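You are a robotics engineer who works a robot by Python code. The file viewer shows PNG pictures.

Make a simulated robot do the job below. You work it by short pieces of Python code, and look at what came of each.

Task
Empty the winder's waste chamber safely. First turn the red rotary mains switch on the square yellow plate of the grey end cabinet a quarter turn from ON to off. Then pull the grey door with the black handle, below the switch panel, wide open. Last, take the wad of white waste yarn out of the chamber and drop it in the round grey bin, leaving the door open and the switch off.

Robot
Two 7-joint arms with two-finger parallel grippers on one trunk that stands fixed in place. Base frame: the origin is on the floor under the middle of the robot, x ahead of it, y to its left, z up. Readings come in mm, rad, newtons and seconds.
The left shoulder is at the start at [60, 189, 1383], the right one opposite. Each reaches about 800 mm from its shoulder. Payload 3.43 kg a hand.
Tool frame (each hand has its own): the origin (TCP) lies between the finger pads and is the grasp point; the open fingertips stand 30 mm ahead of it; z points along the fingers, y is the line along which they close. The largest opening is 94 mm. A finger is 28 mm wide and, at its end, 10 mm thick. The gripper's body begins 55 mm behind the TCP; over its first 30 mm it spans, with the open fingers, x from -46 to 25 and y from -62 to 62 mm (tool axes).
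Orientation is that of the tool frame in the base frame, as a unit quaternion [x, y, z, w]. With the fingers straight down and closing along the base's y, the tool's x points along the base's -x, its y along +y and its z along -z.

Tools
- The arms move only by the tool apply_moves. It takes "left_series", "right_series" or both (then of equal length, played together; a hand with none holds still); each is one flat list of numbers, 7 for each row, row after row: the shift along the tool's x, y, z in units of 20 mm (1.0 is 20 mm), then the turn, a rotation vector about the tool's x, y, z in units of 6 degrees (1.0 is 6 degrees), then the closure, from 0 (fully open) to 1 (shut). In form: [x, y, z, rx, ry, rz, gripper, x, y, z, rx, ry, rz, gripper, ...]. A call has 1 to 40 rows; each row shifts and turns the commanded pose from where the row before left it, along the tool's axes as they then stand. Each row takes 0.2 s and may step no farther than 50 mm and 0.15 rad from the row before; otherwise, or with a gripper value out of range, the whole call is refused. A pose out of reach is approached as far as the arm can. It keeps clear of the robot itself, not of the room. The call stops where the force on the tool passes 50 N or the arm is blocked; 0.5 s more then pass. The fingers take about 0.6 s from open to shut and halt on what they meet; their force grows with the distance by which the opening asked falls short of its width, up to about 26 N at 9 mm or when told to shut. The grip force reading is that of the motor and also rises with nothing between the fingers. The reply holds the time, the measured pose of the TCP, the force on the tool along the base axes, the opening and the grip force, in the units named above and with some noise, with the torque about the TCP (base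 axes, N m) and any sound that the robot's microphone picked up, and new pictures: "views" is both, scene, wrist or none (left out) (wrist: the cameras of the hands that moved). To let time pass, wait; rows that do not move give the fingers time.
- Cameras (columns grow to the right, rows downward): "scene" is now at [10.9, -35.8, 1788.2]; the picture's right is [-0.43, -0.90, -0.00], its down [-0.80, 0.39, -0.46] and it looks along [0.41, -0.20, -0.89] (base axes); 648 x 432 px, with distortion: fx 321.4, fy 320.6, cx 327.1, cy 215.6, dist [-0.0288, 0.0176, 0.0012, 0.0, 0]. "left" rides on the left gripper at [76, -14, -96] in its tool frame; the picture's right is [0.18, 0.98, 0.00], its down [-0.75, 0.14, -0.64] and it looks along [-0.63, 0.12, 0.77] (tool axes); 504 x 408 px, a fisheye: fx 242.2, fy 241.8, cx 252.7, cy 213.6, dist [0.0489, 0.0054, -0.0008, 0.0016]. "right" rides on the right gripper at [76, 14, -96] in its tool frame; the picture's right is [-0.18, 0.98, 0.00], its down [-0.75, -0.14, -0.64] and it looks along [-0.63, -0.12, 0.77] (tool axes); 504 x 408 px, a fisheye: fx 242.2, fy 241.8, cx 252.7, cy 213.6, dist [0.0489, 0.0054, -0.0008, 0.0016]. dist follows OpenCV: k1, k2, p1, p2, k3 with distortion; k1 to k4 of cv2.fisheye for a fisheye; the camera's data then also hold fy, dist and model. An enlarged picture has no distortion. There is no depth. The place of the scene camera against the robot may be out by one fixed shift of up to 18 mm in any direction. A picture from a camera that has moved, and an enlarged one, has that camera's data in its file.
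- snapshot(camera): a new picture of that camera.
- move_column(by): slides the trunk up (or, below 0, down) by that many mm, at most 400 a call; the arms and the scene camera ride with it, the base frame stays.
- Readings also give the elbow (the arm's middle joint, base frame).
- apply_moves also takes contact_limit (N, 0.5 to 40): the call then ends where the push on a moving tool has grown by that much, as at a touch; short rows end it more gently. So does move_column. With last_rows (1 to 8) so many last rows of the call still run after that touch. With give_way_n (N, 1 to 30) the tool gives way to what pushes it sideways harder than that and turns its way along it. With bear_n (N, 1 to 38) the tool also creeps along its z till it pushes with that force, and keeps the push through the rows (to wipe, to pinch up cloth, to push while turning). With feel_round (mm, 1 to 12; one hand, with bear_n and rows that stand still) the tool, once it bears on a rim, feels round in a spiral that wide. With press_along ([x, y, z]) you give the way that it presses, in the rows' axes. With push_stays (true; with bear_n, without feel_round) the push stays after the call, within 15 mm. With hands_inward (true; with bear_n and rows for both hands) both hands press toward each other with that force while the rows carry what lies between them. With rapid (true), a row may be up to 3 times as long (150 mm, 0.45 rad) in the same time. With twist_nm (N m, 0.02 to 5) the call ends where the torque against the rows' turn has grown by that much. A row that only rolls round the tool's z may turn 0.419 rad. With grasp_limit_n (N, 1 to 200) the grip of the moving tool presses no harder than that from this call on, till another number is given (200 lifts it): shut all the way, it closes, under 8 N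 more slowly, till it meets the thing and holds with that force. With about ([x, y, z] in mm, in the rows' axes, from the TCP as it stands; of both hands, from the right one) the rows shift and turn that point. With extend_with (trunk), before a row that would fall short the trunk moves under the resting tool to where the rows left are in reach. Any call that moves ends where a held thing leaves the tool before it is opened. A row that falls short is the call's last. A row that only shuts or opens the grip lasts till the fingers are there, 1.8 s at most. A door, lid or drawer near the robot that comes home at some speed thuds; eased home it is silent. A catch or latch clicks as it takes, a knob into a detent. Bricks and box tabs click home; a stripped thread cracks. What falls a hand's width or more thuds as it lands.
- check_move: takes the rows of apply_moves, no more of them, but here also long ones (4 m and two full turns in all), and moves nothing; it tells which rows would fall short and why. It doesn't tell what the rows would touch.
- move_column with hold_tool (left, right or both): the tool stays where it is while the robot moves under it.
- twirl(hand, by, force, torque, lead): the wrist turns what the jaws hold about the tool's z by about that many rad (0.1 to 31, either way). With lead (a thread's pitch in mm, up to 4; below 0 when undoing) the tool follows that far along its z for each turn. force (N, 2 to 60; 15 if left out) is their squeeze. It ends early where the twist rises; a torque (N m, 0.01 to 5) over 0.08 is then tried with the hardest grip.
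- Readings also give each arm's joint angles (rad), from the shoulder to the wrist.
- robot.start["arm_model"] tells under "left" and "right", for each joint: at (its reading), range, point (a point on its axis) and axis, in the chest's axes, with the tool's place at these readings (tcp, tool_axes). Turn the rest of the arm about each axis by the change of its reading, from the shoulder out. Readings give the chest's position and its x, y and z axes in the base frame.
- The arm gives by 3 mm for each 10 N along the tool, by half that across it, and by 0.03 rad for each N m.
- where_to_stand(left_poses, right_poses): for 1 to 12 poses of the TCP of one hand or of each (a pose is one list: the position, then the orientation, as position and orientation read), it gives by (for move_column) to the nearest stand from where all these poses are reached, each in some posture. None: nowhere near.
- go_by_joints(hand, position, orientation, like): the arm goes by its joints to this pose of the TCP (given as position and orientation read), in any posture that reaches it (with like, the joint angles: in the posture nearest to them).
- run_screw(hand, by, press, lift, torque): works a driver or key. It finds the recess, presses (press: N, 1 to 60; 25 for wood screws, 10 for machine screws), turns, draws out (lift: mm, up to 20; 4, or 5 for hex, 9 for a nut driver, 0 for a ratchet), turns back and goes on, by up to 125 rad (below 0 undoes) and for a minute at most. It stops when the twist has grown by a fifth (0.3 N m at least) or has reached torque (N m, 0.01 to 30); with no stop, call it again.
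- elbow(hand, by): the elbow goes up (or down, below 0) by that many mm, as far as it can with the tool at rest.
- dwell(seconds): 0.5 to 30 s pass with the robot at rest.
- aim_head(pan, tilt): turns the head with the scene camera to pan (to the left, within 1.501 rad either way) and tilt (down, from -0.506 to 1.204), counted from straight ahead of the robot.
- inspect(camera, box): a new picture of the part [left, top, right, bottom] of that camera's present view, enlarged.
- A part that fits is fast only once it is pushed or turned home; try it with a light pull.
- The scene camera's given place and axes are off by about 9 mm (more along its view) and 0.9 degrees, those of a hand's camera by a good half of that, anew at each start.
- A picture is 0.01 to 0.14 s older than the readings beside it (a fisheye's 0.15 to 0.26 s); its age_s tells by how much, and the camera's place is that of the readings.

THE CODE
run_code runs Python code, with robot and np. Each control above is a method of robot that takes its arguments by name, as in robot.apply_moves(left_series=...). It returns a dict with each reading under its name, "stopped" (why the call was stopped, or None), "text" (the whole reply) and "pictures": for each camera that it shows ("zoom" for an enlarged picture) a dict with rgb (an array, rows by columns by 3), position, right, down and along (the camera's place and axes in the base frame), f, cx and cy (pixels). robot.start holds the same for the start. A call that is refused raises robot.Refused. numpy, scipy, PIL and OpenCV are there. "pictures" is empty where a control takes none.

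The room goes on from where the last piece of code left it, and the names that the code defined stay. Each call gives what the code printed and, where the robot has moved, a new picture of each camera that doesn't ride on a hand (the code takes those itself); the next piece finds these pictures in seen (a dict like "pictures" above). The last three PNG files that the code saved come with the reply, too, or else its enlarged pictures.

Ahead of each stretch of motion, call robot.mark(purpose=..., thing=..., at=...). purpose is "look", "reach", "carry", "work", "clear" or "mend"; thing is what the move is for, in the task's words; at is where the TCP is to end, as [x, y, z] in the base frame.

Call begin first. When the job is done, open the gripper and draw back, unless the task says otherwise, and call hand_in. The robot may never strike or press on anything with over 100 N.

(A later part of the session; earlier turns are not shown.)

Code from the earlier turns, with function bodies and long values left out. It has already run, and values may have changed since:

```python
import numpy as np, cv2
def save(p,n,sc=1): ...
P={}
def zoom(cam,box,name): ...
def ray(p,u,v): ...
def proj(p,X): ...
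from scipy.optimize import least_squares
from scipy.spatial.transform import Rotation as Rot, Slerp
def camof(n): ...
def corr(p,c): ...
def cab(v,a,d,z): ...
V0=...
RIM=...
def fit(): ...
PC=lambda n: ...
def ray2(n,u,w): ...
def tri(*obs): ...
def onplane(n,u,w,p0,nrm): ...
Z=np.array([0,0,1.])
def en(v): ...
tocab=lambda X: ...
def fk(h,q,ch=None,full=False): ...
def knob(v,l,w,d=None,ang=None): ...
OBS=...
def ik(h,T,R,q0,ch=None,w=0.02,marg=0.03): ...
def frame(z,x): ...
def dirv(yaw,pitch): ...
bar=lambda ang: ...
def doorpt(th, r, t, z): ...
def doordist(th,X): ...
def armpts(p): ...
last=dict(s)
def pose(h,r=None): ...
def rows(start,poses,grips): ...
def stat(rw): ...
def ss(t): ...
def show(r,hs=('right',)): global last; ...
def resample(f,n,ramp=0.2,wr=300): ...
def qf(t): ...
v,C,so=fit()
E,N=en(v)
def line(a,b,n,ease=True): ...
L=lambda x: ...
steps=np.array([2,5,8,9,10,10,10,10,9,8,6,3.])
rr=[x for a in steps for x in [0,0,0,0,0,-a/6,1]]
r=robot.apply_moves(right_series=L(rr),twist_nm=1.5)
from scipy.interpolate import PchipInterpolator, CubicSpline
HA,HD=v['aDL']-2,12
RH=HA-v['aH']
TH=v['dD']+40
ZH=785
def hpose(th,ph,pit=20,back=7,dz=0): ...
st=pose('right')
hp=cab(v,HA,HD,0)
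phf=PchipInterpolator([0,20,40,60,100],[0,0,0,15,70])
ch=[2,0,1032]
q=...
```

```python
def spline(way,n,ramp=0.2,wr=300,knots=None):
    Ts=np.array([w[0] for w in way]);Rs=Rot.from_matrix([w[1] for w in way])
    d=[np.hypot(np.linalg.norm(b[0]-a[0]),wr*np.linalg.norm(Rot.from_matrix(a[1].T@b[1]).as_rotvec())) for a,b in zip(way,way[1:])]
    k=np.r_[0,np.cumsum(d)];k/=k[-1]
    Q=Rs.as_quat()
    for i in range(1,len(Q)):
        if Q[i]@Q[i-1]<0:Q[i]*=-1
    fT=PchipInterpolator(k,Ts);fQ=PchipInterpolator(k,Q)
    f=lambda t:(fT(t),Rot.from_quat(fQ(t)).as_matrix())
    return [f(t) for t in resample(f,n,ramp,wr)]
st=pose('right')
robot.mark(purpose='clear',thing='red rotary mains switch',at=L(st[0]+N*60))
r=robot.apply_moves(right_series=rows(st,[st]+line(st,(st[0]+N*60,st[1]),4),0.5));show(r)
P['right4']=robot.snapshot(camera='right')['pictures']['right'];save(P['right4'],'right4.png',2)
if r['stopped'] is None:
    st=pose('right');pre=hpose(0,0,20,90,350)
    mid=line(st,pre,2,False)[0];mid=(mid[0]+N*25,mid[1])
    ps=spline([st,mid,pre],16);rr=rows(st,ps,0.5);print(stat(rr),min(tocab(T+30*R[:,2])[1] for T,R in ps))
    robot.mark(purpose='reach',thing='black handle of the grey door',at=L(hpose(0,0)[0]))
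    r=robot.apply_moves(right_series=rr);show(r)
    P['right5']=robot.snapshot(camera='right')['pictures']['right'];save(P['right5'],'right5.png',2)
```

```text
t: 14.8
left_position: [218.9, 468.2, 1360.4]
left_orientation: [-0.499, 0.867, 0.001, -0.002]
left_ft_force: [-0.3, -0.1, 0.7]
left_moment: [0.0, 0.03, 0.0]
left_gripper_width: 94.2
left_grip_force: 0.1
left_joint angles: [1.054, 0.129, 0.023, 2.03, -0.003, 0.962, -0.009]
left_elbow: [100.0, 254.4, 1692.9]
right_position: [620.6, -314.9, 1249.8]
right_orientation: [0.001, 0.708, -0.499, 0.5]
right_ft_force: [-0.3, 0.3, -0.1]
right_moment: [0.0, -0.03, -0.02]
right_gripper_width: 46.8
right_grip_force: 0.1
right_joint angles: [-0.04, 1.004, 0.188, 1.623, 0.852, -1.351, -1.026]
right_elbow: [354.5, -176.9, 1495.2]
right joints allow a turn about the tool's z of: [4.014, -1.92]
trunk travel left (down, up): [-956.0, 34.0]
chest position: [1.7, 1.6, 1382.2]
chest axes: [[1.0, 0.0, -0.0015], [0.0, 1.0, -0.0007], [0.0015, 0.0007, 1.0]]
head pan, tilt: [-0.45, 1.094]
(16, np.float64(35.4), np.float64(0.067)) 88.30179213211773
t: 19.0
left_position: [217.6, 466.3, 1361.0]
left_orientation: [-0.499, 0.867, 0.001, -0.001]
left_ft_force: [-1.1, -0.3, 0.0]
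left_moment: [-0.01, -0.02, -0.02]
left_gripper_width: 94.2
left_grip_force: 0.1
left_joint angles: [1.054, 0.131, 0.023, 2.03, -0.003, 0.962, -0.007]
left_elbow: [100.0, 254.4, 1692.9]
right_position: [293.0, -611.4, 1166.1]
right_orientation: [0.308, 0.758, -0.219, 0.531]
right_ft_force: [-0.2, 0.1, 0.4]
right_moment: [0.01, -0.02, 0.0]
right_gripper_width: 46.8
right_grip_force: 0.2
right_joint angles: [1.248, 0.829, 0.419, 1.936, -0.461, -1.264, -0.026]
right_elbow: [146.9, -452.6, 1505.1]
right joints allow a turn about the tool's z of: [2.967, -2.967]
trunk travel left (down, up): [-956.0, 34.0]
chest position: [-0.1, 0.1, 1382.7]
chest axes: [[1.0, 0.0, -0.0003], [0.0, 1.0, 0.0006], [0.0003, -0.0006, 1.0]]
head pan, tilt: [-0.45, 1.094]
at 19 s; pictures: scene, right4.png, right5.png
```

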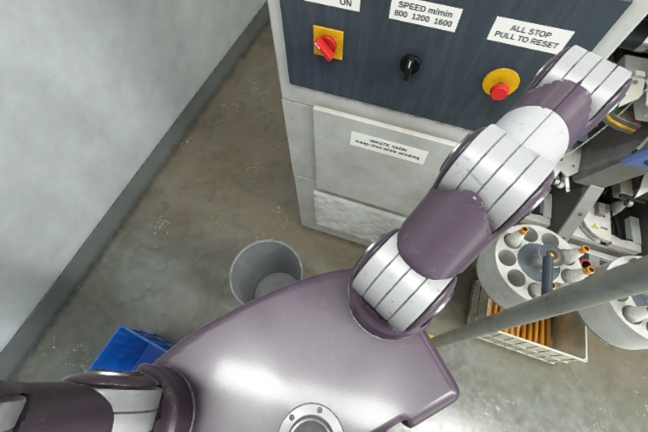

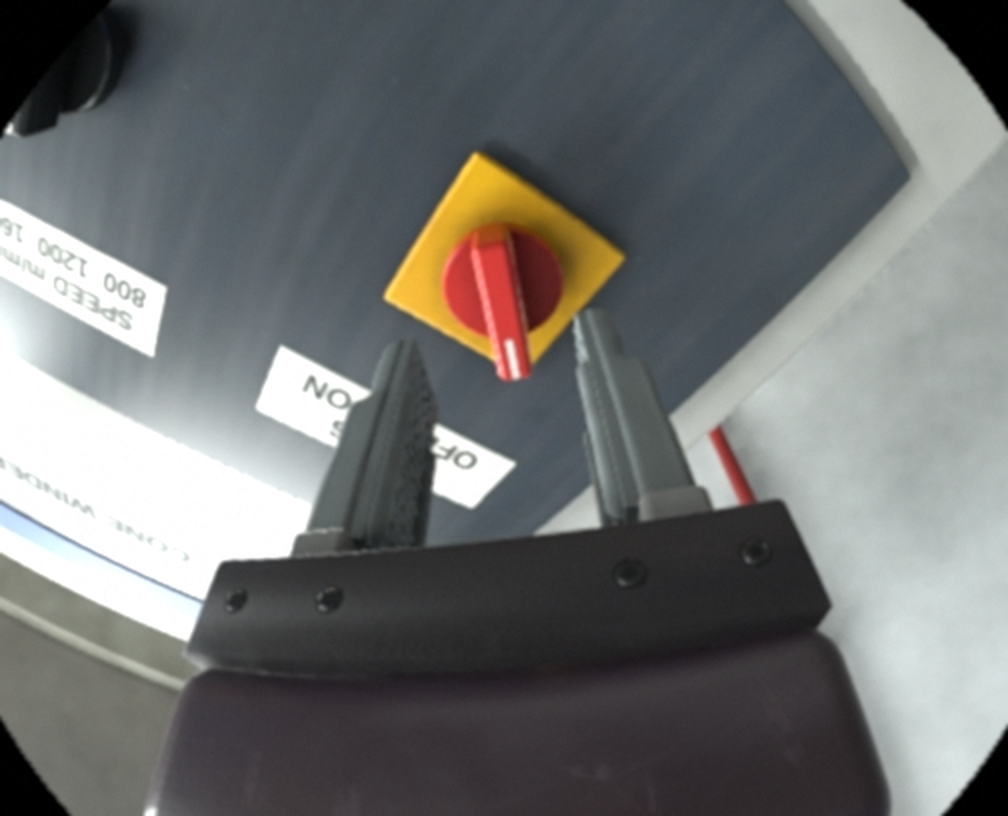

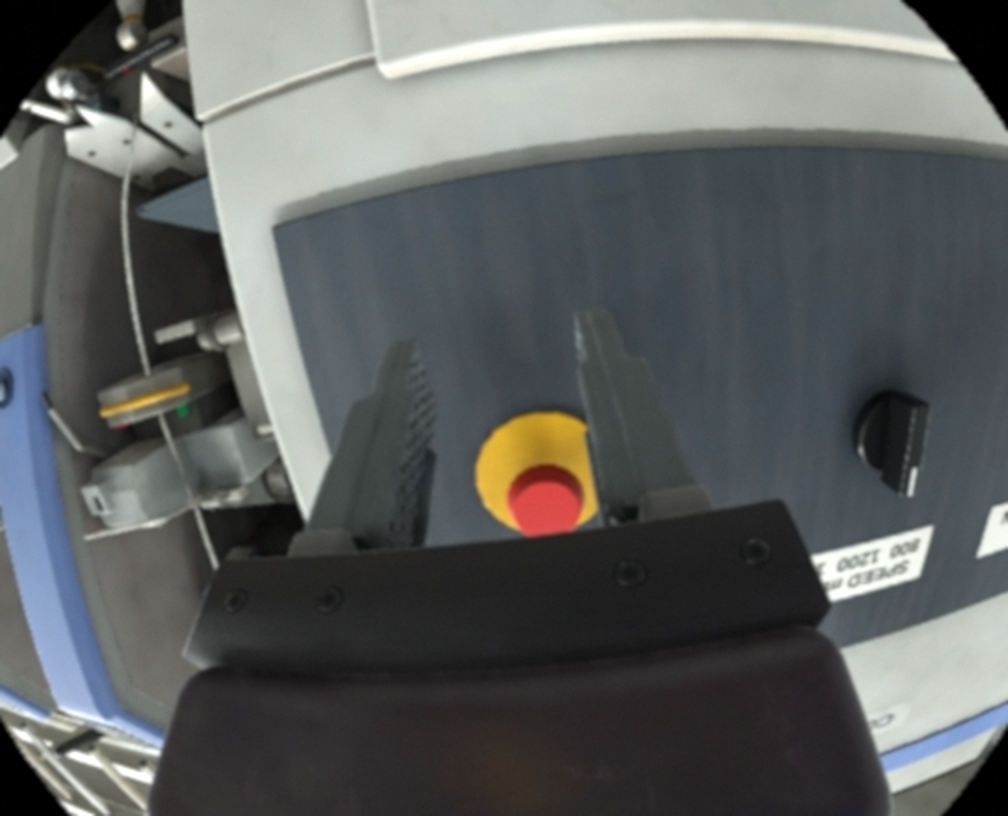

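```python
zoom('right',[150,0,250,70],'zr7')
r=robot.move_column(by=-350);show(r)
P['right6']=robot.snapshot(camera='right')['pictures']['right'];save(P['right6'],'right6.png',2)
zoom('right',[160,40,340,260],'zr8')
```

```text
zr7 (504, 504, 3) {'position': array([ 221. , -520.6, 1126.3]), 'right': array([0.735, 0.657, 0.168]), 'down': array([-0.345,  0.149,  0.927]), 'along': array([ 0.584, -0.739,  0.336]), 'f': 877.4, 'cx': 514.5, 'cy': 1078.1, 'age_s': 0.224}
t: 23.6
left_position: [217.9, 465.9, 1011.2]
left_orientation: [-0.499, 0.867, 0.001, -0.001]
left_ft_force: [0.6, 0.8, -0.6]
left_moment: [-0.04, -0.02, 0.01]
left_gripper_width: 94.2
left_grip_force: 0.0
left_joint angles: [1.052, 0.122, 0.035, 2.021, -0.003, 0.965, -0.007]
left_elbow: [99.5, 256.8, 1343.1]
right_position: [293.3, -611.5, 817.4]
right_orientation: [0.309, 0.758, -0.22, 0.531]
right_ft_force: [0.3, 0.1, 0.3]
right_moment: [0.0, -0.02, 0.0]
right_gripper_width: 46.8
right_grip_force: 0.1
right_joint angles: [1.25, 0.855, 0.367, 1.969, -0.461, -1.272, -0.03]
right_elbow: [153.1, -454.8, 1158.1]
trunk travel left (down, up): [-606.0, 384.0]
chest position: [-0.4, -1.1, 1033.6]
chest axes: [[1.0, 0.0, -0.0003], [0.0, 1.0, 0.0006], [0.0003, -0.0006, 1.0]]
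head pan, tilt: [-0.45, 1.094]
zr8 (504, 504, 3) {'position': array([ 220.6, -521.1,  778.6]), 'right': array([0.735, 0.657, 0.168]), 'down': array([-0.345,  0.149,  0.927]), 'along': array([ 0.584, -0.739,  0.336]), 'f': 462.8, 'cx': 258.8, 'cy': 410.3, 'age_s': 0.25}
at 24 s; pictures: scene, zr7.png, right6.png, zr8.png
```

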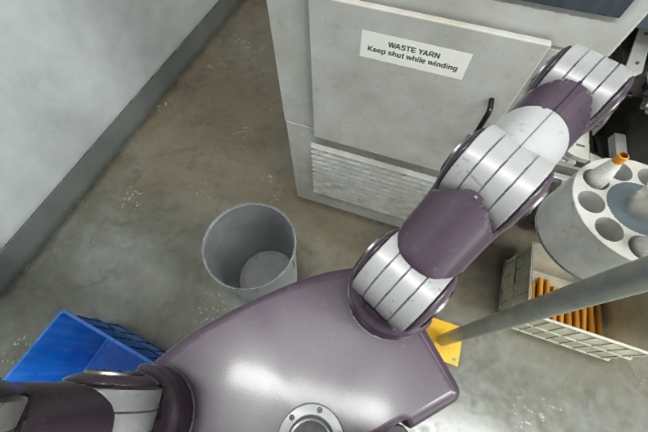

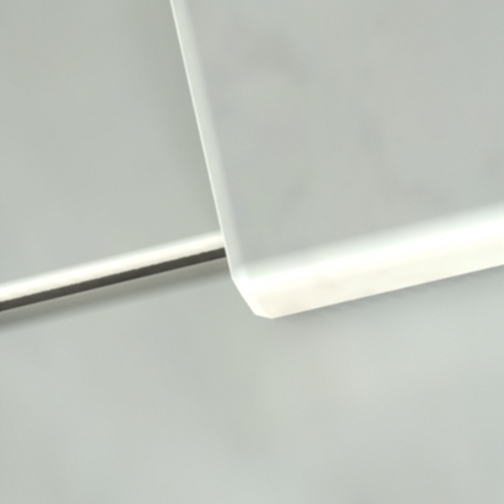

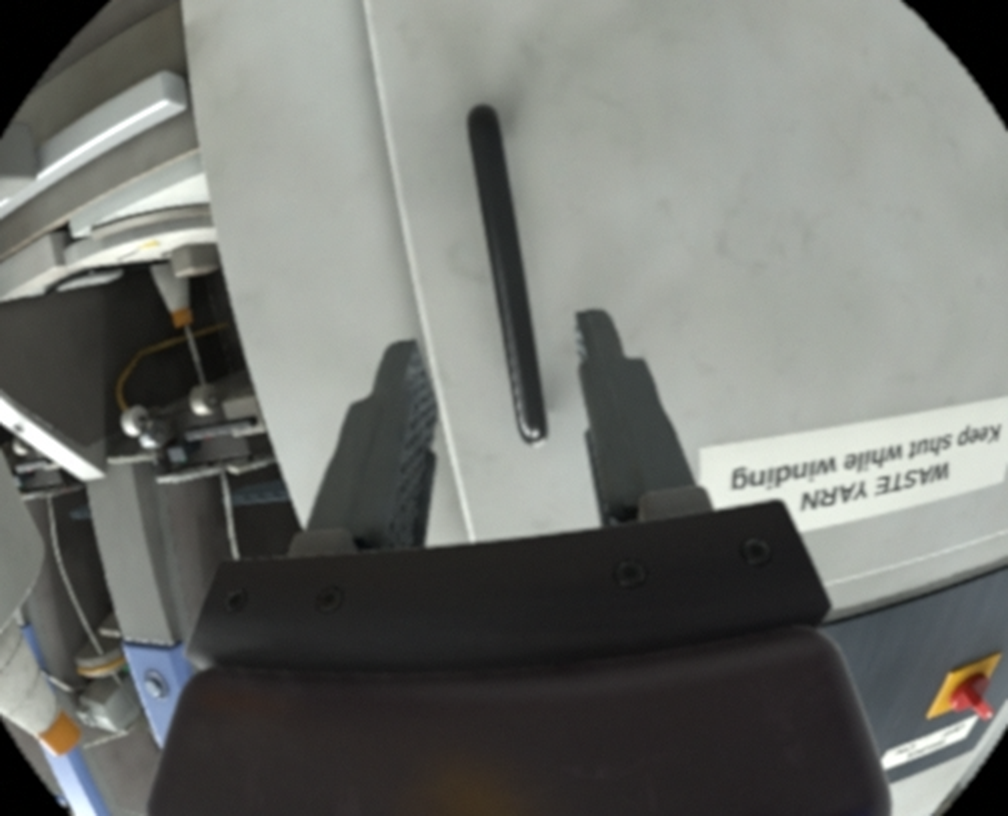

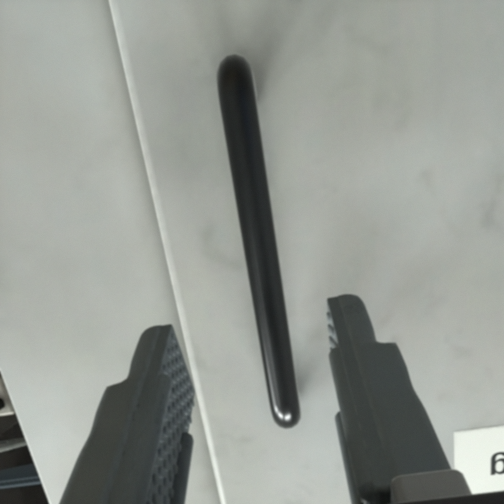

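```python
P['s2']=seen['scene']
zoom('scene',[270,0,480,210],'zs6')
zoom('scene',[440,25,570,140],'zs7')
zoom('right',[330,170,504,400],'zr9')
```

```text
zs6 (436, 648, 3) {'position': array([  10.3,  -34.6, 1439.3]), 'right': array([-0.435, -0.9  , -0.   ]), 'down': array([-0.801,  0.387, -0.457]), 'along': array([ 0.412, -0.199, -0.889]), 'f': 656.3, 'cx': 224.7, 'cy': 447.7, 'age_s': 0.027}
zs7 (436, 648, 3) {'position': array([  10.3,  -34.6, 1439.3]), 'right': array([-0.435, -0.9  , -0.   ]), 'down': array([-0.801,  0.387, -0.457]), 'along': array([ 0.412, -0.199, -0.889]), 'f': 1191.6, 'cx': -342.7, 'cy': 719.0, 'age_s': 0.027}
zr9 (504, 504, 3) {'position': array([ 220.6, -521.1,  778.6]), 'right': array([0.735, 0.657, 0.168]), 'down': array([-0.345,  0.149,  0.927]), 'along': array([ 0.584, -0.739,  0.336]), 'f': 209.1, 'cx': 55.3, 'cy': 55.3, 'age_s': 0.25}
at 24 s; pictures: zs6.png, zs7.png, zr9.png
```

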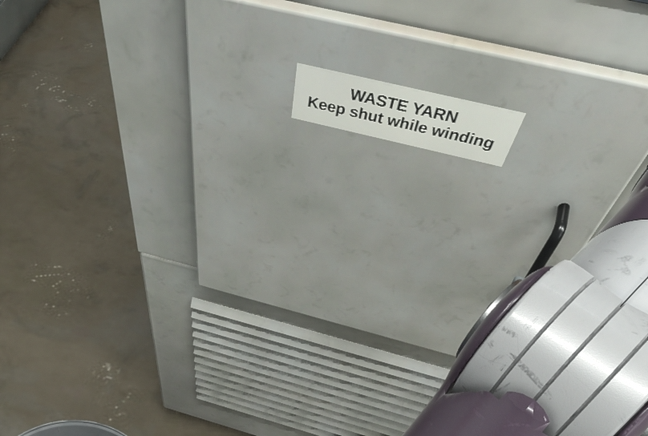

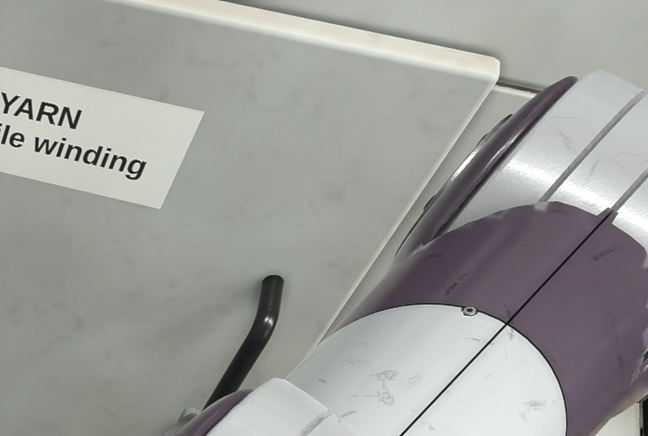

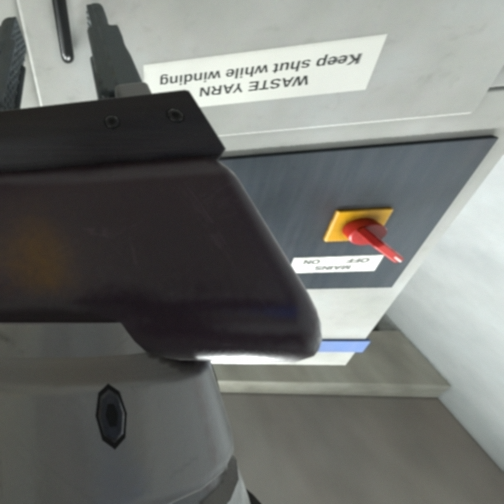

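```python
V0.update({k:float(x) for k,x in v.items()})
OBS[1][1]+=[] if False else []
```

```text
Traceback (most recent call last):
  File "code22", line 2, in <module>
    OBS[1][1]+=[] if False else []
    ~~~~~~^^^
TypeError: 'tuple' object does not support item assignment
at 24 s; pictures: none, as the robot has not moved
```

```python
OBS[1][1].extend([('zr7',233,282),('zs7',497,80)])
OBS[2][1].append(('zs6',198,284))
OBS[3][1].extend([('zs6',297,63),('zr9',367,87)])
OBS[4][1].extend([('zs6',291,118),('zr9',387,34)])
OBS[5][1].extend([('zs6',526,113),('zs7',204,112)])
OBS[6][1].extend([('zs6',502,167),('zs7',160,209),('zr9',143,66),('zr8',455,432)])
OBS[7][1].append(('zs7',273,282))
OBS[10][1].append(('zs6',164,406))
V0.update(dB=59,zb1=798,zb2=780,zb3=750,zb4=830,zb5=800,zb6=790)
for k,o in [('zb1',('zl5',280,252)),('zb2',('zr4',296,226)),('zb3',('zr8',245.5,150)),('zb4',('zr8',275,350)),('zb5',('zs7',237,370)),('zb6',('zs5',285,269))]:
    OBS.append(((lambda k:(lambda v:cab(v,v['aH'],v['dB'],v[k])))(k),[o]))
RIM.append(('s2',[(201.5,250),(255,202.5),(297,241),(240,290)]))
v,C,so=fit();E,N=en(v)
print('bar',cab(v,v['aH'],v['dB'],785),'tcp',tocab(pose('right')[0]))
print([tocab(onplane('zr8',u,w,cab(v,0,v['dB'],0),N)).round(1) for u,w in [(234,56),(288,428),(228,150),(263,150)]])
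T,R=pose('right')
for u,w in [(172,325),(327,298)]:
    print(R.T@(onplane('zr8',u,w,T+30*R[:,2],R[:,2])-T))
```

```text
{'th': (0.786, 0.004), 'D': (779.5, 3.3), 'aDL': (258.1, 4.2), 'aDR': (-269.8, 3.8), 'zDT': (1015.7, 2.0), 'zDB': (532.2, 4.3), 'dD': (18.7, 2.3), 'aLL': (126.0, 3.7), 'aLR': (-134.8, 3.4), 'zLT': (959.5, 2.2), 'zLB': (890.8, 1.9), 'aH': (-223.3, 3.5), 'zHT': (855.4, 3.1), 'zHB': (714.4, 4.5), 'aCL': (375.3, 5.8), 'aCR': (-390.8, 6.1), 'aPL': (254.4, 3.2), 'aPR': (176.1, 3.4), 'zPT': (1287.2, 2.2), 'zPB': (1209.5, 2.3), 'dP': (8.4, 2.5), 'aML': (140.7, 3.5), 'zML': (1342.9, 2.1), 'aSL': (70.4, 3.6), 'dL': (5.4, 2.5), 'bx': (480.6, 4.3), 'by': (4.0, 3.8), 'bz': (419.6, 8.7), 'br': (159.5, 1.4), 'dK': (47.3, 2.6), 'kL1': (29.8, 1.0), 'kL2': (26.1, 0.8), 'kW': (11.8, 0.6), 'kA': (0.8, 0.0), 'kS1': (11.8, 0.9), 'kS2': (29.6, 1.0), 'dB': (60.2, 5.4), 'zb1': (801.0, 6.7), 'zb2': (788.8, 13.0), 'zb3': (742.3, 2.2), 'zb4': (820.1, 2.3), 'zb5': (815.2, 6.2), 'zb6': (794.2, 9.9)}
{'s': array([-0.007,  0.008, -0.002, 15.815,  2.267,  4.543]), 'l': array([-0.007,  0.002,  0.003, -1.38 , -0.577, -4.152]), 'r': array([-0.005,  0.01 , -0.001, -1.921, -2.862, -4.235])} 23.233057545614685
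bar [ 351.11  -666.273  785.   ] tcp [-225.365  139.836  817.4  ]
[array([-221.8,   60.2,  712.6]), array([-223.2,   60.2,  857.5]), array([-229.5,   60.2,  741.2]), array([-216.4,   60.2,  743.4])]
[ 13.671 -25.842  30.   ]
[14.105 22.236 30.   ]
at 24 s; pictures: none, as the robot has not moved
```

```python
HA,HD=v['aDL']-1,12
RH=HA-v['aH']-1.3;TH=v['dB'];ZH=785
st=pose('right');g=hpose(0,0,20,5);ps=line(st,g,7)
robot.mark(purpose='reach',thing='black handle of the grey door',at=L(g[0]))
r=robot.apply_moves(right_series=rows(st,ps+[g]*2,[0.5,0.52,0.55,0.6,0.63,0.66,0.7,1,1]));show(r);print(g[0])
P['right7']=robot.snapshot(camera='right')['pictures']['right'];save(P['right7'],'right7.png',2)
zoom('right',[150,0,360,290],'zr10')
```

```text
t: 26.0
left_position: [217.5, 466.1, 1010.5]
left_orientation: [-0.499, 0.867, 0.001, -0.002]
left_ft_force: [0.0, -0.9, 0.3]
left_mean force: [0.04, -0.02, 0.01]
left_moment: [0.03, -0.02, 0.0]
left_gripper_width: 94.2
left_grip_force: 0.1
left_joint angles: [1.052, 0.122, 0.037, 2.023, -0.003, 0.962, -0.007]
left_elbow: [99.5, 256.8, 1343.1]
right_position: [348.2, -660.2, 786.3]
right_orientation: [0.312, 0.756, -0.218, 0.533]
right_ft_force: [1.2, 1.7, 2.2]
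right_mean force: [1.65, 1.37, 2.81]
right_moment: [-0.04, -0.02, 0.0]
right_gripper_width: 18.3
right_grip_force: 26.3
right_joint angles: [1.15, 1.044, 0.279, 1.689, -0.393, -1.108, 0.056]
right_elbow: [179.0, -462.5, 1117.5]
right joints allow a turn about the tool's z of: [2.967, -2.967]
trunk travel left (down, up): [-606.0, 384.0]
chest position: [-0.1, -0.7, 1034.1]
chest axes: [[1.0, 0.0001, -0.0006], [-0.0001, 1.0, 0.0002], [0.0006, -0.0002, 1.0]]
head pan, tilt: [-0.45, 1.094]
[ 348.705 -662.033  786.71 ]
zr10 (504, 504, 3) {'position': array([ 276. , -569.7,  747. ]), 'right': array([0.734, 0.656, 0.178]), 'down': array([-0.352,  0.143,  0.925]), 'along': array([ 0.581, -0.741,  0.336]), 'f': 319.7, 'cx': 246.9, 'cy': 393.5, 'age_s': 0.246}
at 26 s; pictures: scene, right7.png, zr10.png
```

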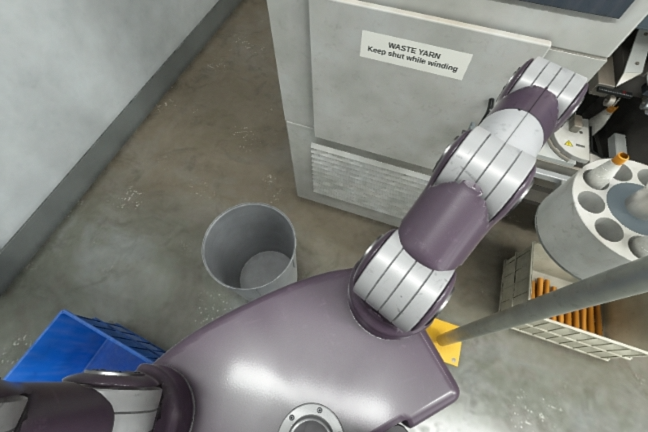

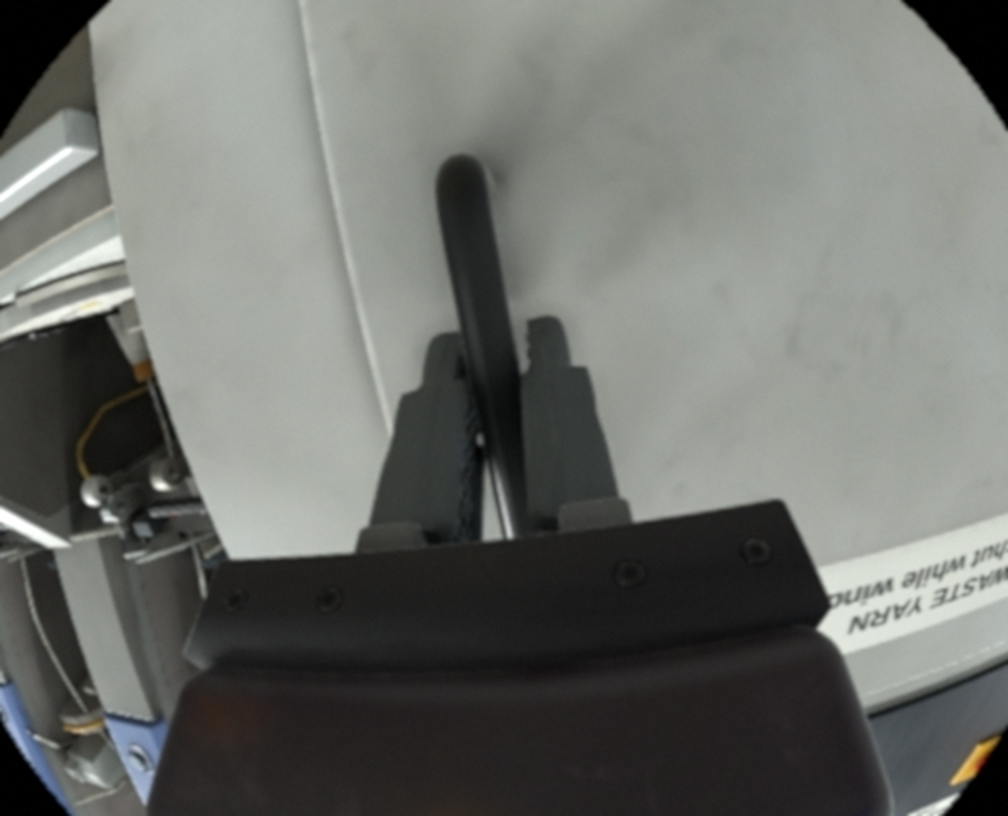

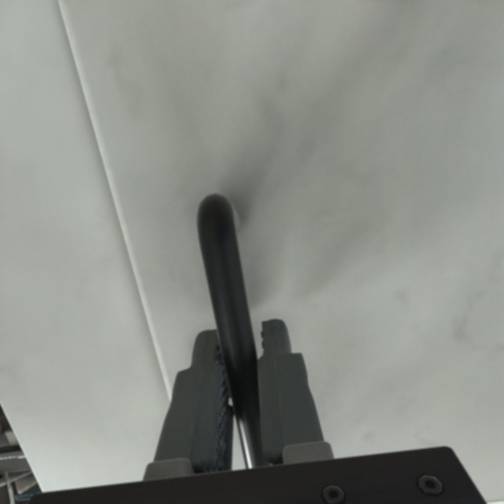

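```python
def edges(n,row,lo,hi):
    g=P[n]['rgb'][row-1:row+2,lo:hi].astype(float).mean((0,2));th=(g.min()+g[:3].mean()*0.5+g[-3:].mean()*0.5)/2
    i=np.where(g<th)[0];a,b=i[0],i[-1]
    return lo+a-(th-g[a])/(g[a-1]-g[a]),lo+b+(th-g[b])/(g[b+1]-g[b])
for d in (50,55,60,65,70):
    out=[]
    for n,rs,lo,hi in [('zr8',(150,200,250),210,295),('zr10',(260,280,300),190,258)]:
        for row in rs:
            a,b=edges(n,row,lo,hi);A,B=[tocab(onplane(n,u,row,cab(v,0,d,0),N)) for u in (a,b)];out.append((round(B[0]-A[0],1),round((A[0]+B[0])/2,1)))
    print(d,np.array(out).T)
print(robot.snapshot(camera='right')['text'])
```

```text
50 [[  13.8   13.8   13.8   14.2   14.3   14.3]
 [-223.7 -223.7 -223.7 -224.2 -224.2 -224.2]]
55 [[  13.4   13.5   13.5   13.7   13.7   13.7]
 [-223.4 -223.4 -223.5 -223.6 -223.6 -223.7]]
60 [[  13.1   13.2   13.2   13.2   13.2   13.2]
 [-223.2 -223.2 -223.2 -223.1 -223.1 -223.1]]
65 [[  12.8   12.8   12.8   12.7   12.7   12.7]
 [-222.9 -223.  -223.  -222.5 -222.5 -222.5]]
70 [[  12.5   12.5   12.5   12.1   12.2   12.1]
 [-222.7 -222.7 -222.8 -221.9 -222.  -222. ]]
taken
at 26 s; pictures: none, as the robot has not moved
```

```python
phf=PchipInterpolator([0,20,40,60,100],[0,0,0,15,70])
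LOG=[]
def pull(t0,t1,n,**kw):
    st=pose('right');x=(np.arange(n)+0.5)/n;vel=np.minimum(1,np.minimum(x,1-x)/0.25);u=np.cumsum(vel)/vel.sum()
    ps=[hpose(t,phf(t),20,BK) for t in t0+(t1-t0)*u]
    a=hpose(t0,phf(t0),20,BK);dT=st[0]-a[0]
    ps=[(T+dT*(1-min(1,2*w)),R) for (T,R),w in zip(ps,u)]
    rr=rows(st,ps,1);print(stat(rr),dT)
    robot.mark(purpose='work',thing='grey door with the black handle',at=L(ps[-1][0]))
    r=robot.apply_moves(right_series=rr,**kw);show(r)
    T,R=pose('right');rad=T-cab(v,HA,HD,T[2]);rad/=np.linalg.norm(rad);tan=np.cross(rad,Z);F=np.array(r['right_ft_force'])
    print('aim',ps[-1][0],'radial F',F@rad,'tangential F',F@tan,'radial err',(T-ps[-1][0])@rad);LOG.append((t1,T,R,F))
    return r
BK=6
r=pull(0,20,12)
P['right8']=robot.snapshot(camera='right')['pictures']['right'];save(P['right8'],'right8.png',2)
```

```text
(12, np.float64(18.7), np.float64(0.039)) [ 0.16   1.169 -0.752]
t: 28.8
left_position: [217.3, 466.2, 1010.7]
left_orientation: [-0.499, 0.867, 0.001, -0.001]
left_ft_force: [-0.2, -0.2, -0.3]
left_moment: [-0.03, -0.03, -0.03]
left_gripper_width: 94.2
left_grip_force: 0.0
left_joint angles: [1.052, 0.126, 0.037, 2.021, -0.003, 0.962, -0.007]
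left_elbow: [97.4, 258.1, 1340.5]
right_position: [264.3, -516.2, 785.8]
right_orientation: [0.444, 0.691, -0.308, 0.48]
right_ft_force: [-6.3, -1.4, -3.6]
right_moment: [-0.02, -0.01, 0.09]
right_gripper_width: 18.5
right_grip_force: 26.0
right_joint angles: [0.883, 0.866, 0.611, 2.11, 0.241, -1.644, 0.112]
right_elbow: [240.9, -411.1, 1116.2]
right joints allow a turn about the tool's z of: [2.793, -3.142]
trunk travel left (down, up): [-606.0, 384.0]
chest position: [-0.8, -1.3, 1034.1]
chest axes: [[1.0, -0.0002, 0.0001], [0.0002, 1.0, 0.0008], [-0.0001, -0.0008, 1.0]]
head pan, tilt: [-0.45, 1.094]
aim [ 267.843 -514.386  787.052] radial F 6.416437231007689 tangential F 0.692338978057991 radial err 3.937310448984087
at 29 s; pictures: scene, right8.png
```

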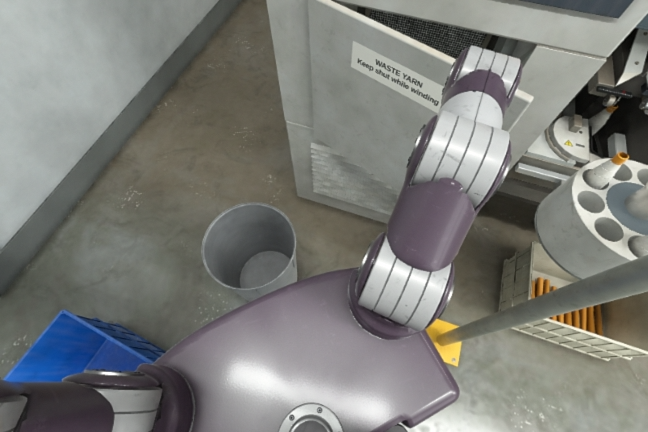

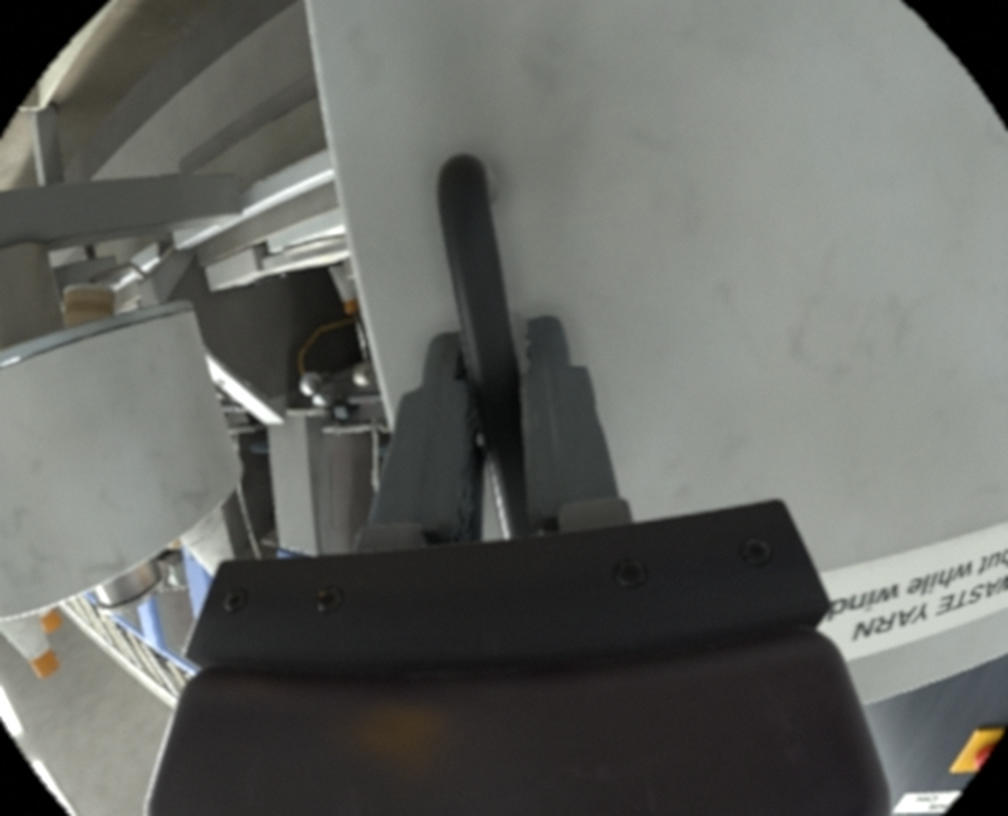

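```python
HD=22;RH-=0.5
def pull(t0,t1,n,**kw):
    st=pose('right');F=np.array(last['right_ft_force']);st=(st[0]-F/2.5*np.array([1,1,0.4]),st[1])
    x=(np.arange(n)+0.5)/n;vel=np.minimum(1,np.minimum(x,1-x)/0.2);u=np.cumsum(vel)/vel.sum()
    ps=[hpose(t,phf(t),20,BK) for t in t0+(t1-t0)*u]
    a=hpose(t0,phf(t0),20,BK);dT=st[0]-a[0]
    ps=[(T+dT*(1-min(1,3*w)),R) for (T,R),w in zip(ps,u)]
    rr=rows(st,ps,1);print(stat(rr),dT)
    ck=robot.check_move(right_series=rr)['text'];print(ck)
    if 'every row' not in ck:return
    robot.mark(purpose='work',thing='grey door with the black handle',at=L(ps[-1][0]))
    r=robot.apply_moves(right_series=rr,**kw);show(r)
    T,R=pose('right');rad=T-cab(v,HA,HD,T[2]);rad/=np.linalg.norm(rad);tan=np.cross(rad,Z);F=np.array(r['right_ft_force'])
    print('aim',ps[-1][0],'radial F',F@rad,'tangential F',F@tan,'radial err',(T-ps[-1][0])@rad);LOG.append((t1,T,R,F))
    return r
def show(r):
    last.update({k:x for k,x in r.items() if k!='pictures'});print('\n'.join(l for l in r['text'].split('\n') if not l.startswith('left')))
r=pull(20,60,19)
P['right9']=robot.snapshot(camera='right')['pictures']['right'];save(P['right9'],'right9.png',2)
```

```text
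(19, np.float64(22.1), np.float64(0.046)) [ 1.368  0.528 -0.676]
every row is in reach
t: 32.8
right_position: [261.7, -185.7, 786.0]
right_orientation: [0.58, 0.575, -0.408, 0.408]
right_ft_force: [-11.5, 3.7, 0.2]
right_moment: [-0.05, -0.08, -0.16]
right_gripper_width: 18.3
right_grip_force: 25.7
right_joint angles: [-0.766, 0.97, 0.358, 1.984, 2.286, -1.112, 0.141]
right_elbow: [271.1, 17.3, 1126.2]
right joints allow a turn about the tool's z of: [2.967, -3.142]
trunk travel left (down, up): [-606.0, 384.0]
chest position: [-0.1, 1.8, 1033.2]
chest axes: [[1.0, 0.0, 0.0006], [0.0, 1.0, -0.0018], [-0.0006, 0.0018, 1.0]]
head pan, tilt: [-0.45, 1.094]
aim [ 265.163 -187.224  787.052] radial F 12.070330882777135 tangential F -0.4971039934224907 radial err 3.7763770652772384
at 33 s; pictures: scene, right9.png
```

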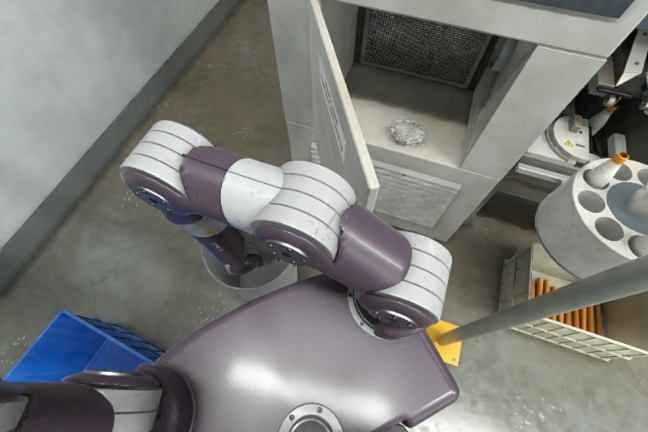

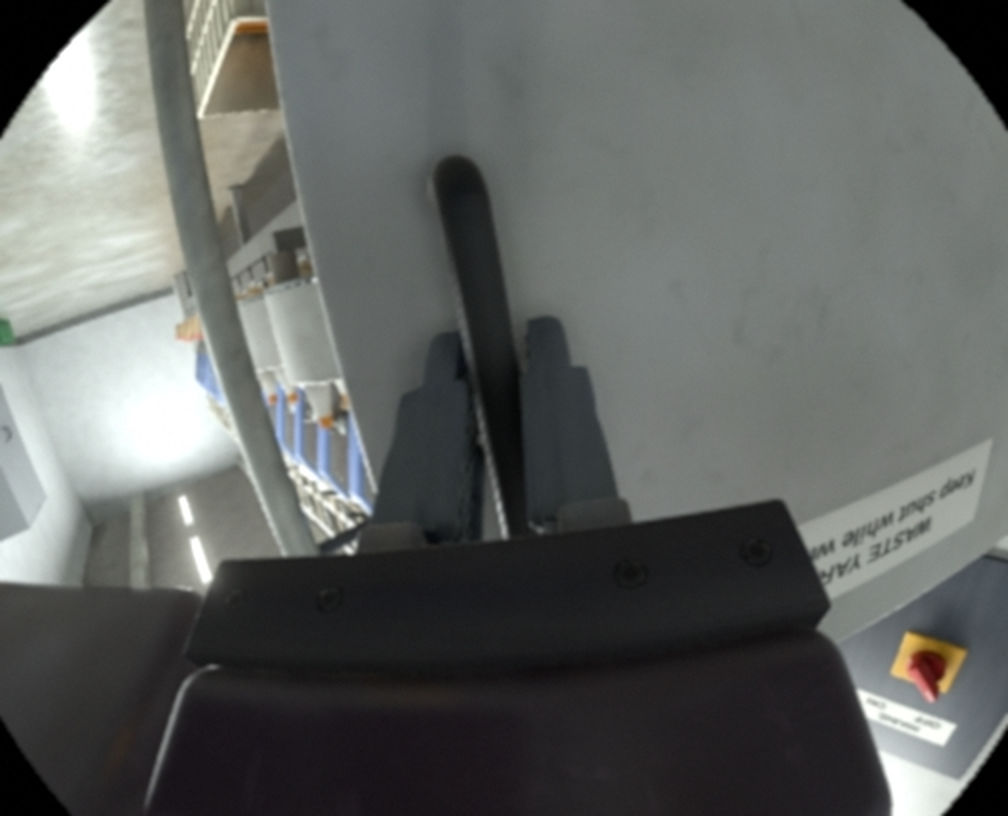

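```python
P['s3']=seen['scene']
zoom('scene',[330,0,560,200],'zs8')
zoom('scene',[370,105,445,160],'zs9')
B=[np.array([348.2,-660.2,786.3])+6*dirv(-45,20)]+[T+6*R[:,2] for _,T,R,F in LOG]
B=np.array([tocab(b)[:2] for b in B]);print(np.linalg.norm(B-[HA,HD],axis=1))
f=least_squares(lambda x:np.r_[(np.linalg.norm(B-x[:2],axis=1)-x[2])/0.7,(x[0]-HA)/5,(x[1]-22)/5],[HA,HD,480]);print(f.x,HA,RH)
HA,HD=f.x[:2];RH=np.sqrt(f.x[2]**2-(TH-HD)**2)
r=pull(60,85,14)
P['right10']=robot.snapshot(camera='right')['pictures']['right'];save(P['right10'],'right10.png',2)
```

```text
zs8 (436, 648, 3) {'position': array([   9. ,  -31.2, 1439. ]), 'right': array([-0.435, -0.9  ,  0.001]), 'down': array([-0.8  ,  0.386, -0.459]), 'along': array([ 0.413, -0.201, -0.888]), 'f': 688.3, 'cx': 68.2, 'cy': 469.7, 'age_s': 0.029}
zs9 (436, 648, 3) {'position': array([   9. ,  -31.2, 1439. ]), 'right': array([-0.435, -0.9  ,  0.001]), 'down': array([-0.8  ,  0.386, -0.459]), 'along': array([ 0.413, -0.201, -0.888]), 'f': 2509.0, 'cx': -307.2, 'cy': 872.5, 'age_s': 0.029}
[479.747 481.26  483.919]
[259.11   25.496 481.558] 257.13843176030355 478.60099873590326
(14, np.float64(18.7), np.float64(0.015)) [ 4.765 -0.884 -1.084]
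every row is in reach
t: 36.0
right_position: [365.1, -5.2, 788.4]
right_orientation: [0.551, 0.606, -0.384, 0.427]
right_ft_force: [-6.6, 6.3, -3.8]
right_moment: [-0.06, -0.28, -0.18]
right_gripper_width: 14.1
right_grip_force: 25.7
right_joint angles: [-0.918, 1.278, 0.052, 1.335, 2.443, -1.578, -0.312]
right_elbow: [252.7, 62.2, 1084.6]
right joints allow a turn about the tool's z of: [3.316, -2.618]
trunk travel left (down, up): [-606.0, 384.0]
chest position: [-0.2, 3.0, 1032.7]
chest axes: [[1.0, 0.0001, -0.0004], [-0.0001, 1.0, -0.0026], [0.0004, 0.0026, 1.0]]
head pan, tilt: [-0.45, 1.094]
aim [370.242  -8.78  787.052] radial F 9.123374372565566 tangential F -0.11849075075240266 radial err 6.178633980707883
at 36 s; pictures: scene, zs8.png, zs9.png, right10.png
```

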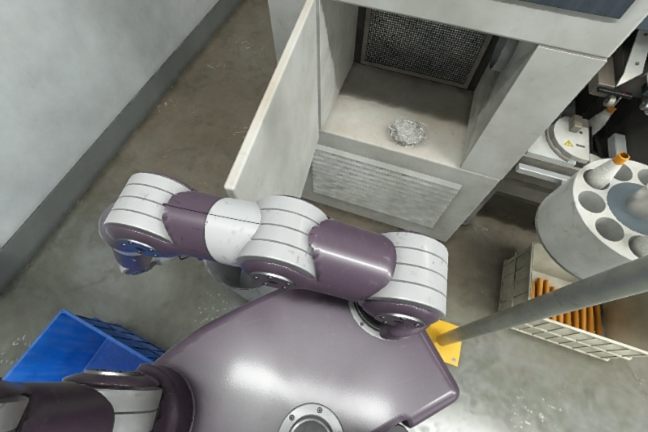

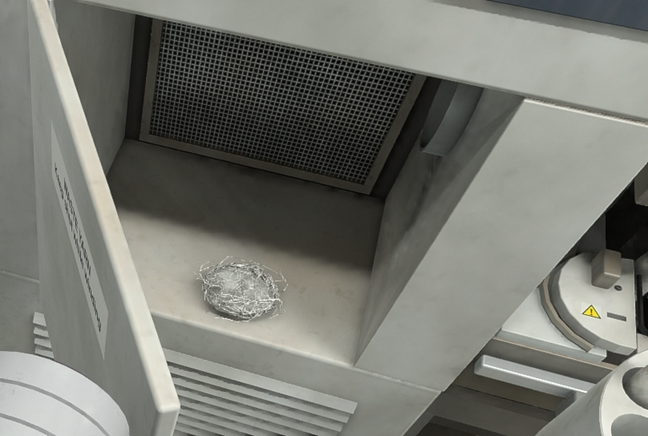

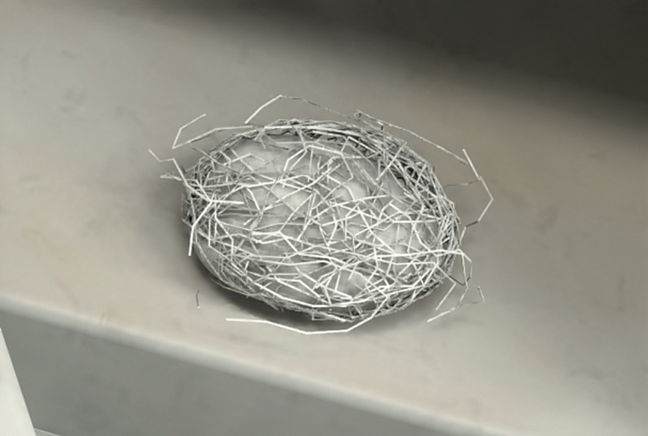

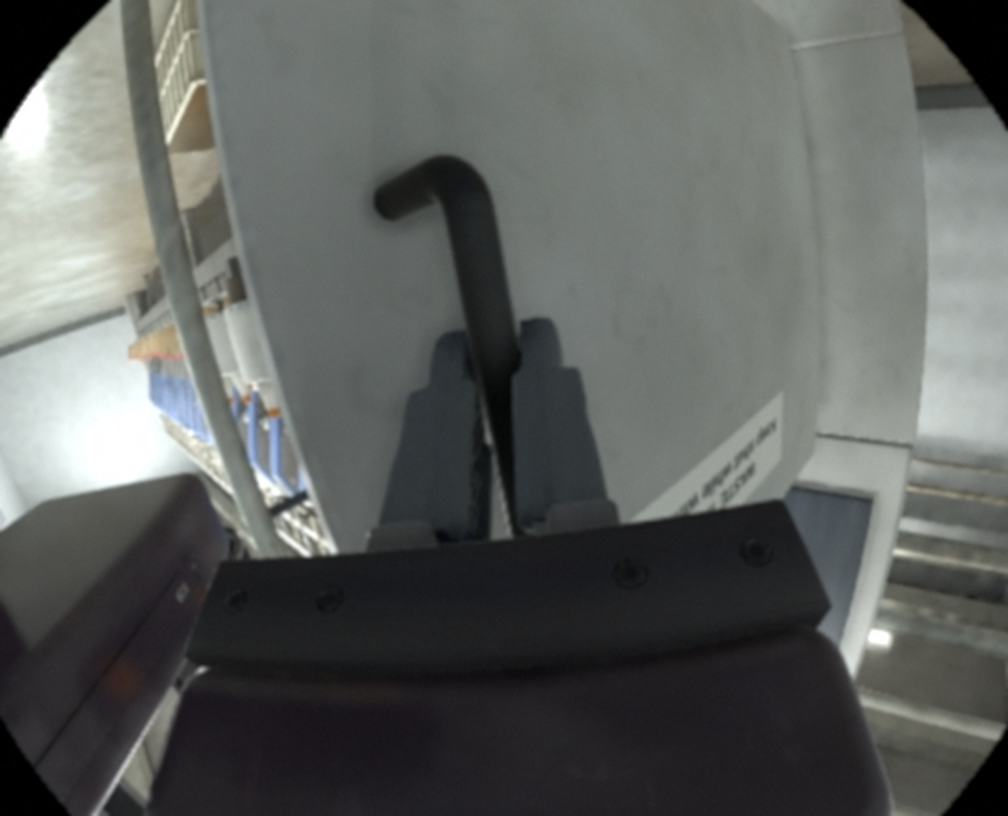

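```python
P['s4']=seen['scene']
zoom('scene',[200,0,400,215],'zs10')
zoom('right',[80,0,330,290],'zr11')
T,R=pose('right')
for d in (4,8,12,16):
    o=[]
    for row in (260,275,290):
        try:
            a,b=edges('zr11',row,262,345);A,B_=[onplane('zr11',u,row,T+d*R[:,2],dirv(np.degrees(np.arctan2(R[1,2],R[0,2])),0)) for u in (a,b)];o.append(((B_-A)@R[:,1],((A+B_)/2-T)@R[:,1]))
        except Exception as e:print(e)
    print(d,np.array(o).T)
st=pose('right');dT=st[0]-hpose(85,phf(85),20,BK)[0]
for pe in (70,78):
    ps=[hpose(t,np.interp(t,[85,100,106],[phf(85),pe,pe+4]),20,BK) for t in range(86,107,2)]
    print(pe,robot.check_move(right_series=rows(st,[(a+dT,b) for a,b in ps],1))['text'])
```

```text
zs10 (436, 648, 3) {'position': array([  10.4,  -30. , 1438.9]), 'right': array([-0.435, -0.901,  0.003]), 'down': array([-0.801,  0.385, -0.459]), 'along': array([ 0.412, -0.201, -0.889]), 'f': 641.3, 'cx': 378.8, 'cy': 437.3, 'age_s': 0.024}
zr11 (504, 504, 3) {'position': array([368.5, 111.6, 748. ]), 'right': array([0.983, 0.033, 0.179]), 'down': array([-0.18 ,  0.328,  0.927]), 'along': array([-0.028, -0.944,  0.329]), 'f': 281.0, 'cx': 351.6, 'cy': 396.2, 'age_s': 0.246}
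index 83 is out of bounds for axis 0 with size 83
index 83 is out of bounds for axis 0 with size 83
4 [[28.718]
 [-8.485]]
index 83 is out of bounds for axis 0 with size 83
index 83 is out of bounds for axis 0 with size 83
8 [[29.598]
 [-9.165]]
index 83 is out of bounds for axis 0 with size 83
index 83 is out of bounds for axis 0 with size 83
12 [[30.478]
 [-9.844]]
index 83 is out of bounds for axis 0 with size 83
index 83 is out of bounds for axis 0 with size 83
16 [[ 31.358]
 [-10.524]]
70 right hand would fall short: row 9, 10, 11 (row 9: the arm is stretched; short by 16.0 mm and 0.017 rad; no clear posture reaches the last pose from here; it does with the tool turned by [0.384, -0.035, 0.349] rad about the base axes; with extend_with the robot looks for a place from which the rows are in reach)
78 right hand would fall short: row 10, 11 (row 10: the arm is stretched; short by 11.0 mm and 0.0 rad; no clear posture reaches the last pose from here; it does with the tool turned by [0.401, 0.017, 0.349] rad about the base axes; with extend_with the robot looks for a place from which the rows are in reach)
at 36 s; pictures: scene, zs10.png, zr11.png
```

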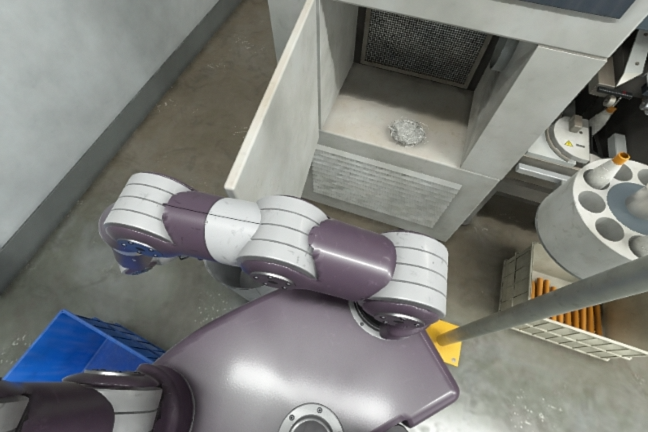

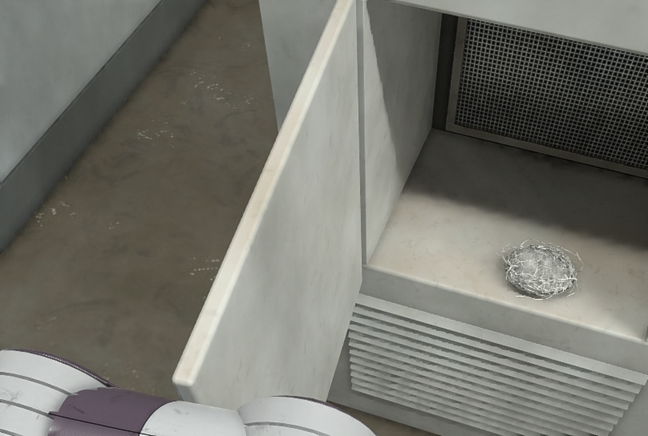

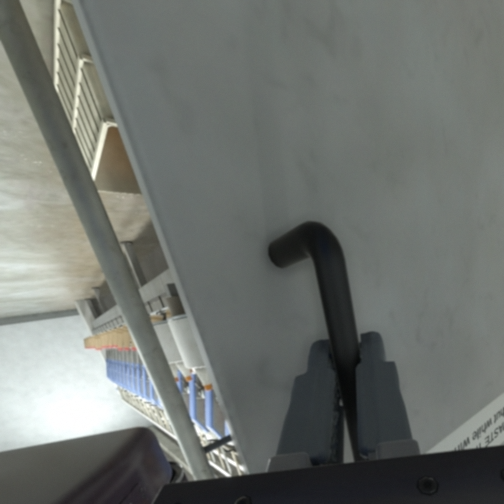

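```python
print([tocab(onplane('zs10',u,w,[0,0,v['zDT']],Z)).round(1) for u,w in [(173,380),(190,388),(338,2),(352,4)]])
st=pose('right');dT=st[0]-hpose(85,phf(85),20,BK)[0];print(dT)
u=np.arange(1,9)/8;ps=[]
for w in u:
    th=85+15.5*w;T,R=hpose(th,phf(85)+(73-phf(85))*w,20,BK)
    rad=T-cab(v,HA,HD,T[2]);rad/=np.linalg.norm(rad)
    ps.append((T+Rot.from_rotvec(-Z*np.radians(th-85)).apply(dT)+rad*3*w,R))
rr=rows(st,ps,1);print(stat(rr));ck=robot.check_move(right_series=rr)['text'];print(ck)
if 'every row' in ck:
    robot.mark(purpose='work',thing='grey door with the black handle',at=L(ps[-1][0]))
    r=robot.apply_moves(right_series=rr,contact_limit=18);show(r);print(ps[-1][0])
    P['right11']=robot.snapshot(camera='right')['pictures']['right'];save(P['right11'],'right11.png',2)
```

```text
[array([ 200.6,  549.6, 1015.7]), array([ 185.2,  551.7, 1015.7]), array([ 257.1,   45.1, 1015.7]), array([ 241.1,   43.3, 1015.7])]
[-5.142  3.58   1.348]
(8, np.float64(16.4), np.float64(0.026))
every row is in reach
t: 41.6
right_position: [465.4, 79.1, 788.1]
right_orientation: [0.485, 0.661, -0.337, 0.463]
right_ft_force: [-2.4, 3.7, -2.4]
right_moment: [0.01, -0.46, -0.18]
right_gripper_width: 14.1
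right_grip_force: 26.0
right_joint angles: [-0.915, 1.834, -0.223, 0.429, 2.189, -1.895, -0.88]
right_elbow: [250.1, 56.3, 949.8]
right joints allow a turn about the tool's z of: [0.873, -2.094]
trunk travel left (down, up): [-606.0, 384.0]
chest position: [1.1, 3.5, 1032.5]
chest axes: [[1.0, 0.0, -0.001], [0.0, 1.0, -0.0022], [0.001, 0.0022, 1.0]]
head pan, tilt: [-0.45, 1.094]
[465.707  78.621 788.4  ]
at 42 s; pictures: scene, right11.png
```

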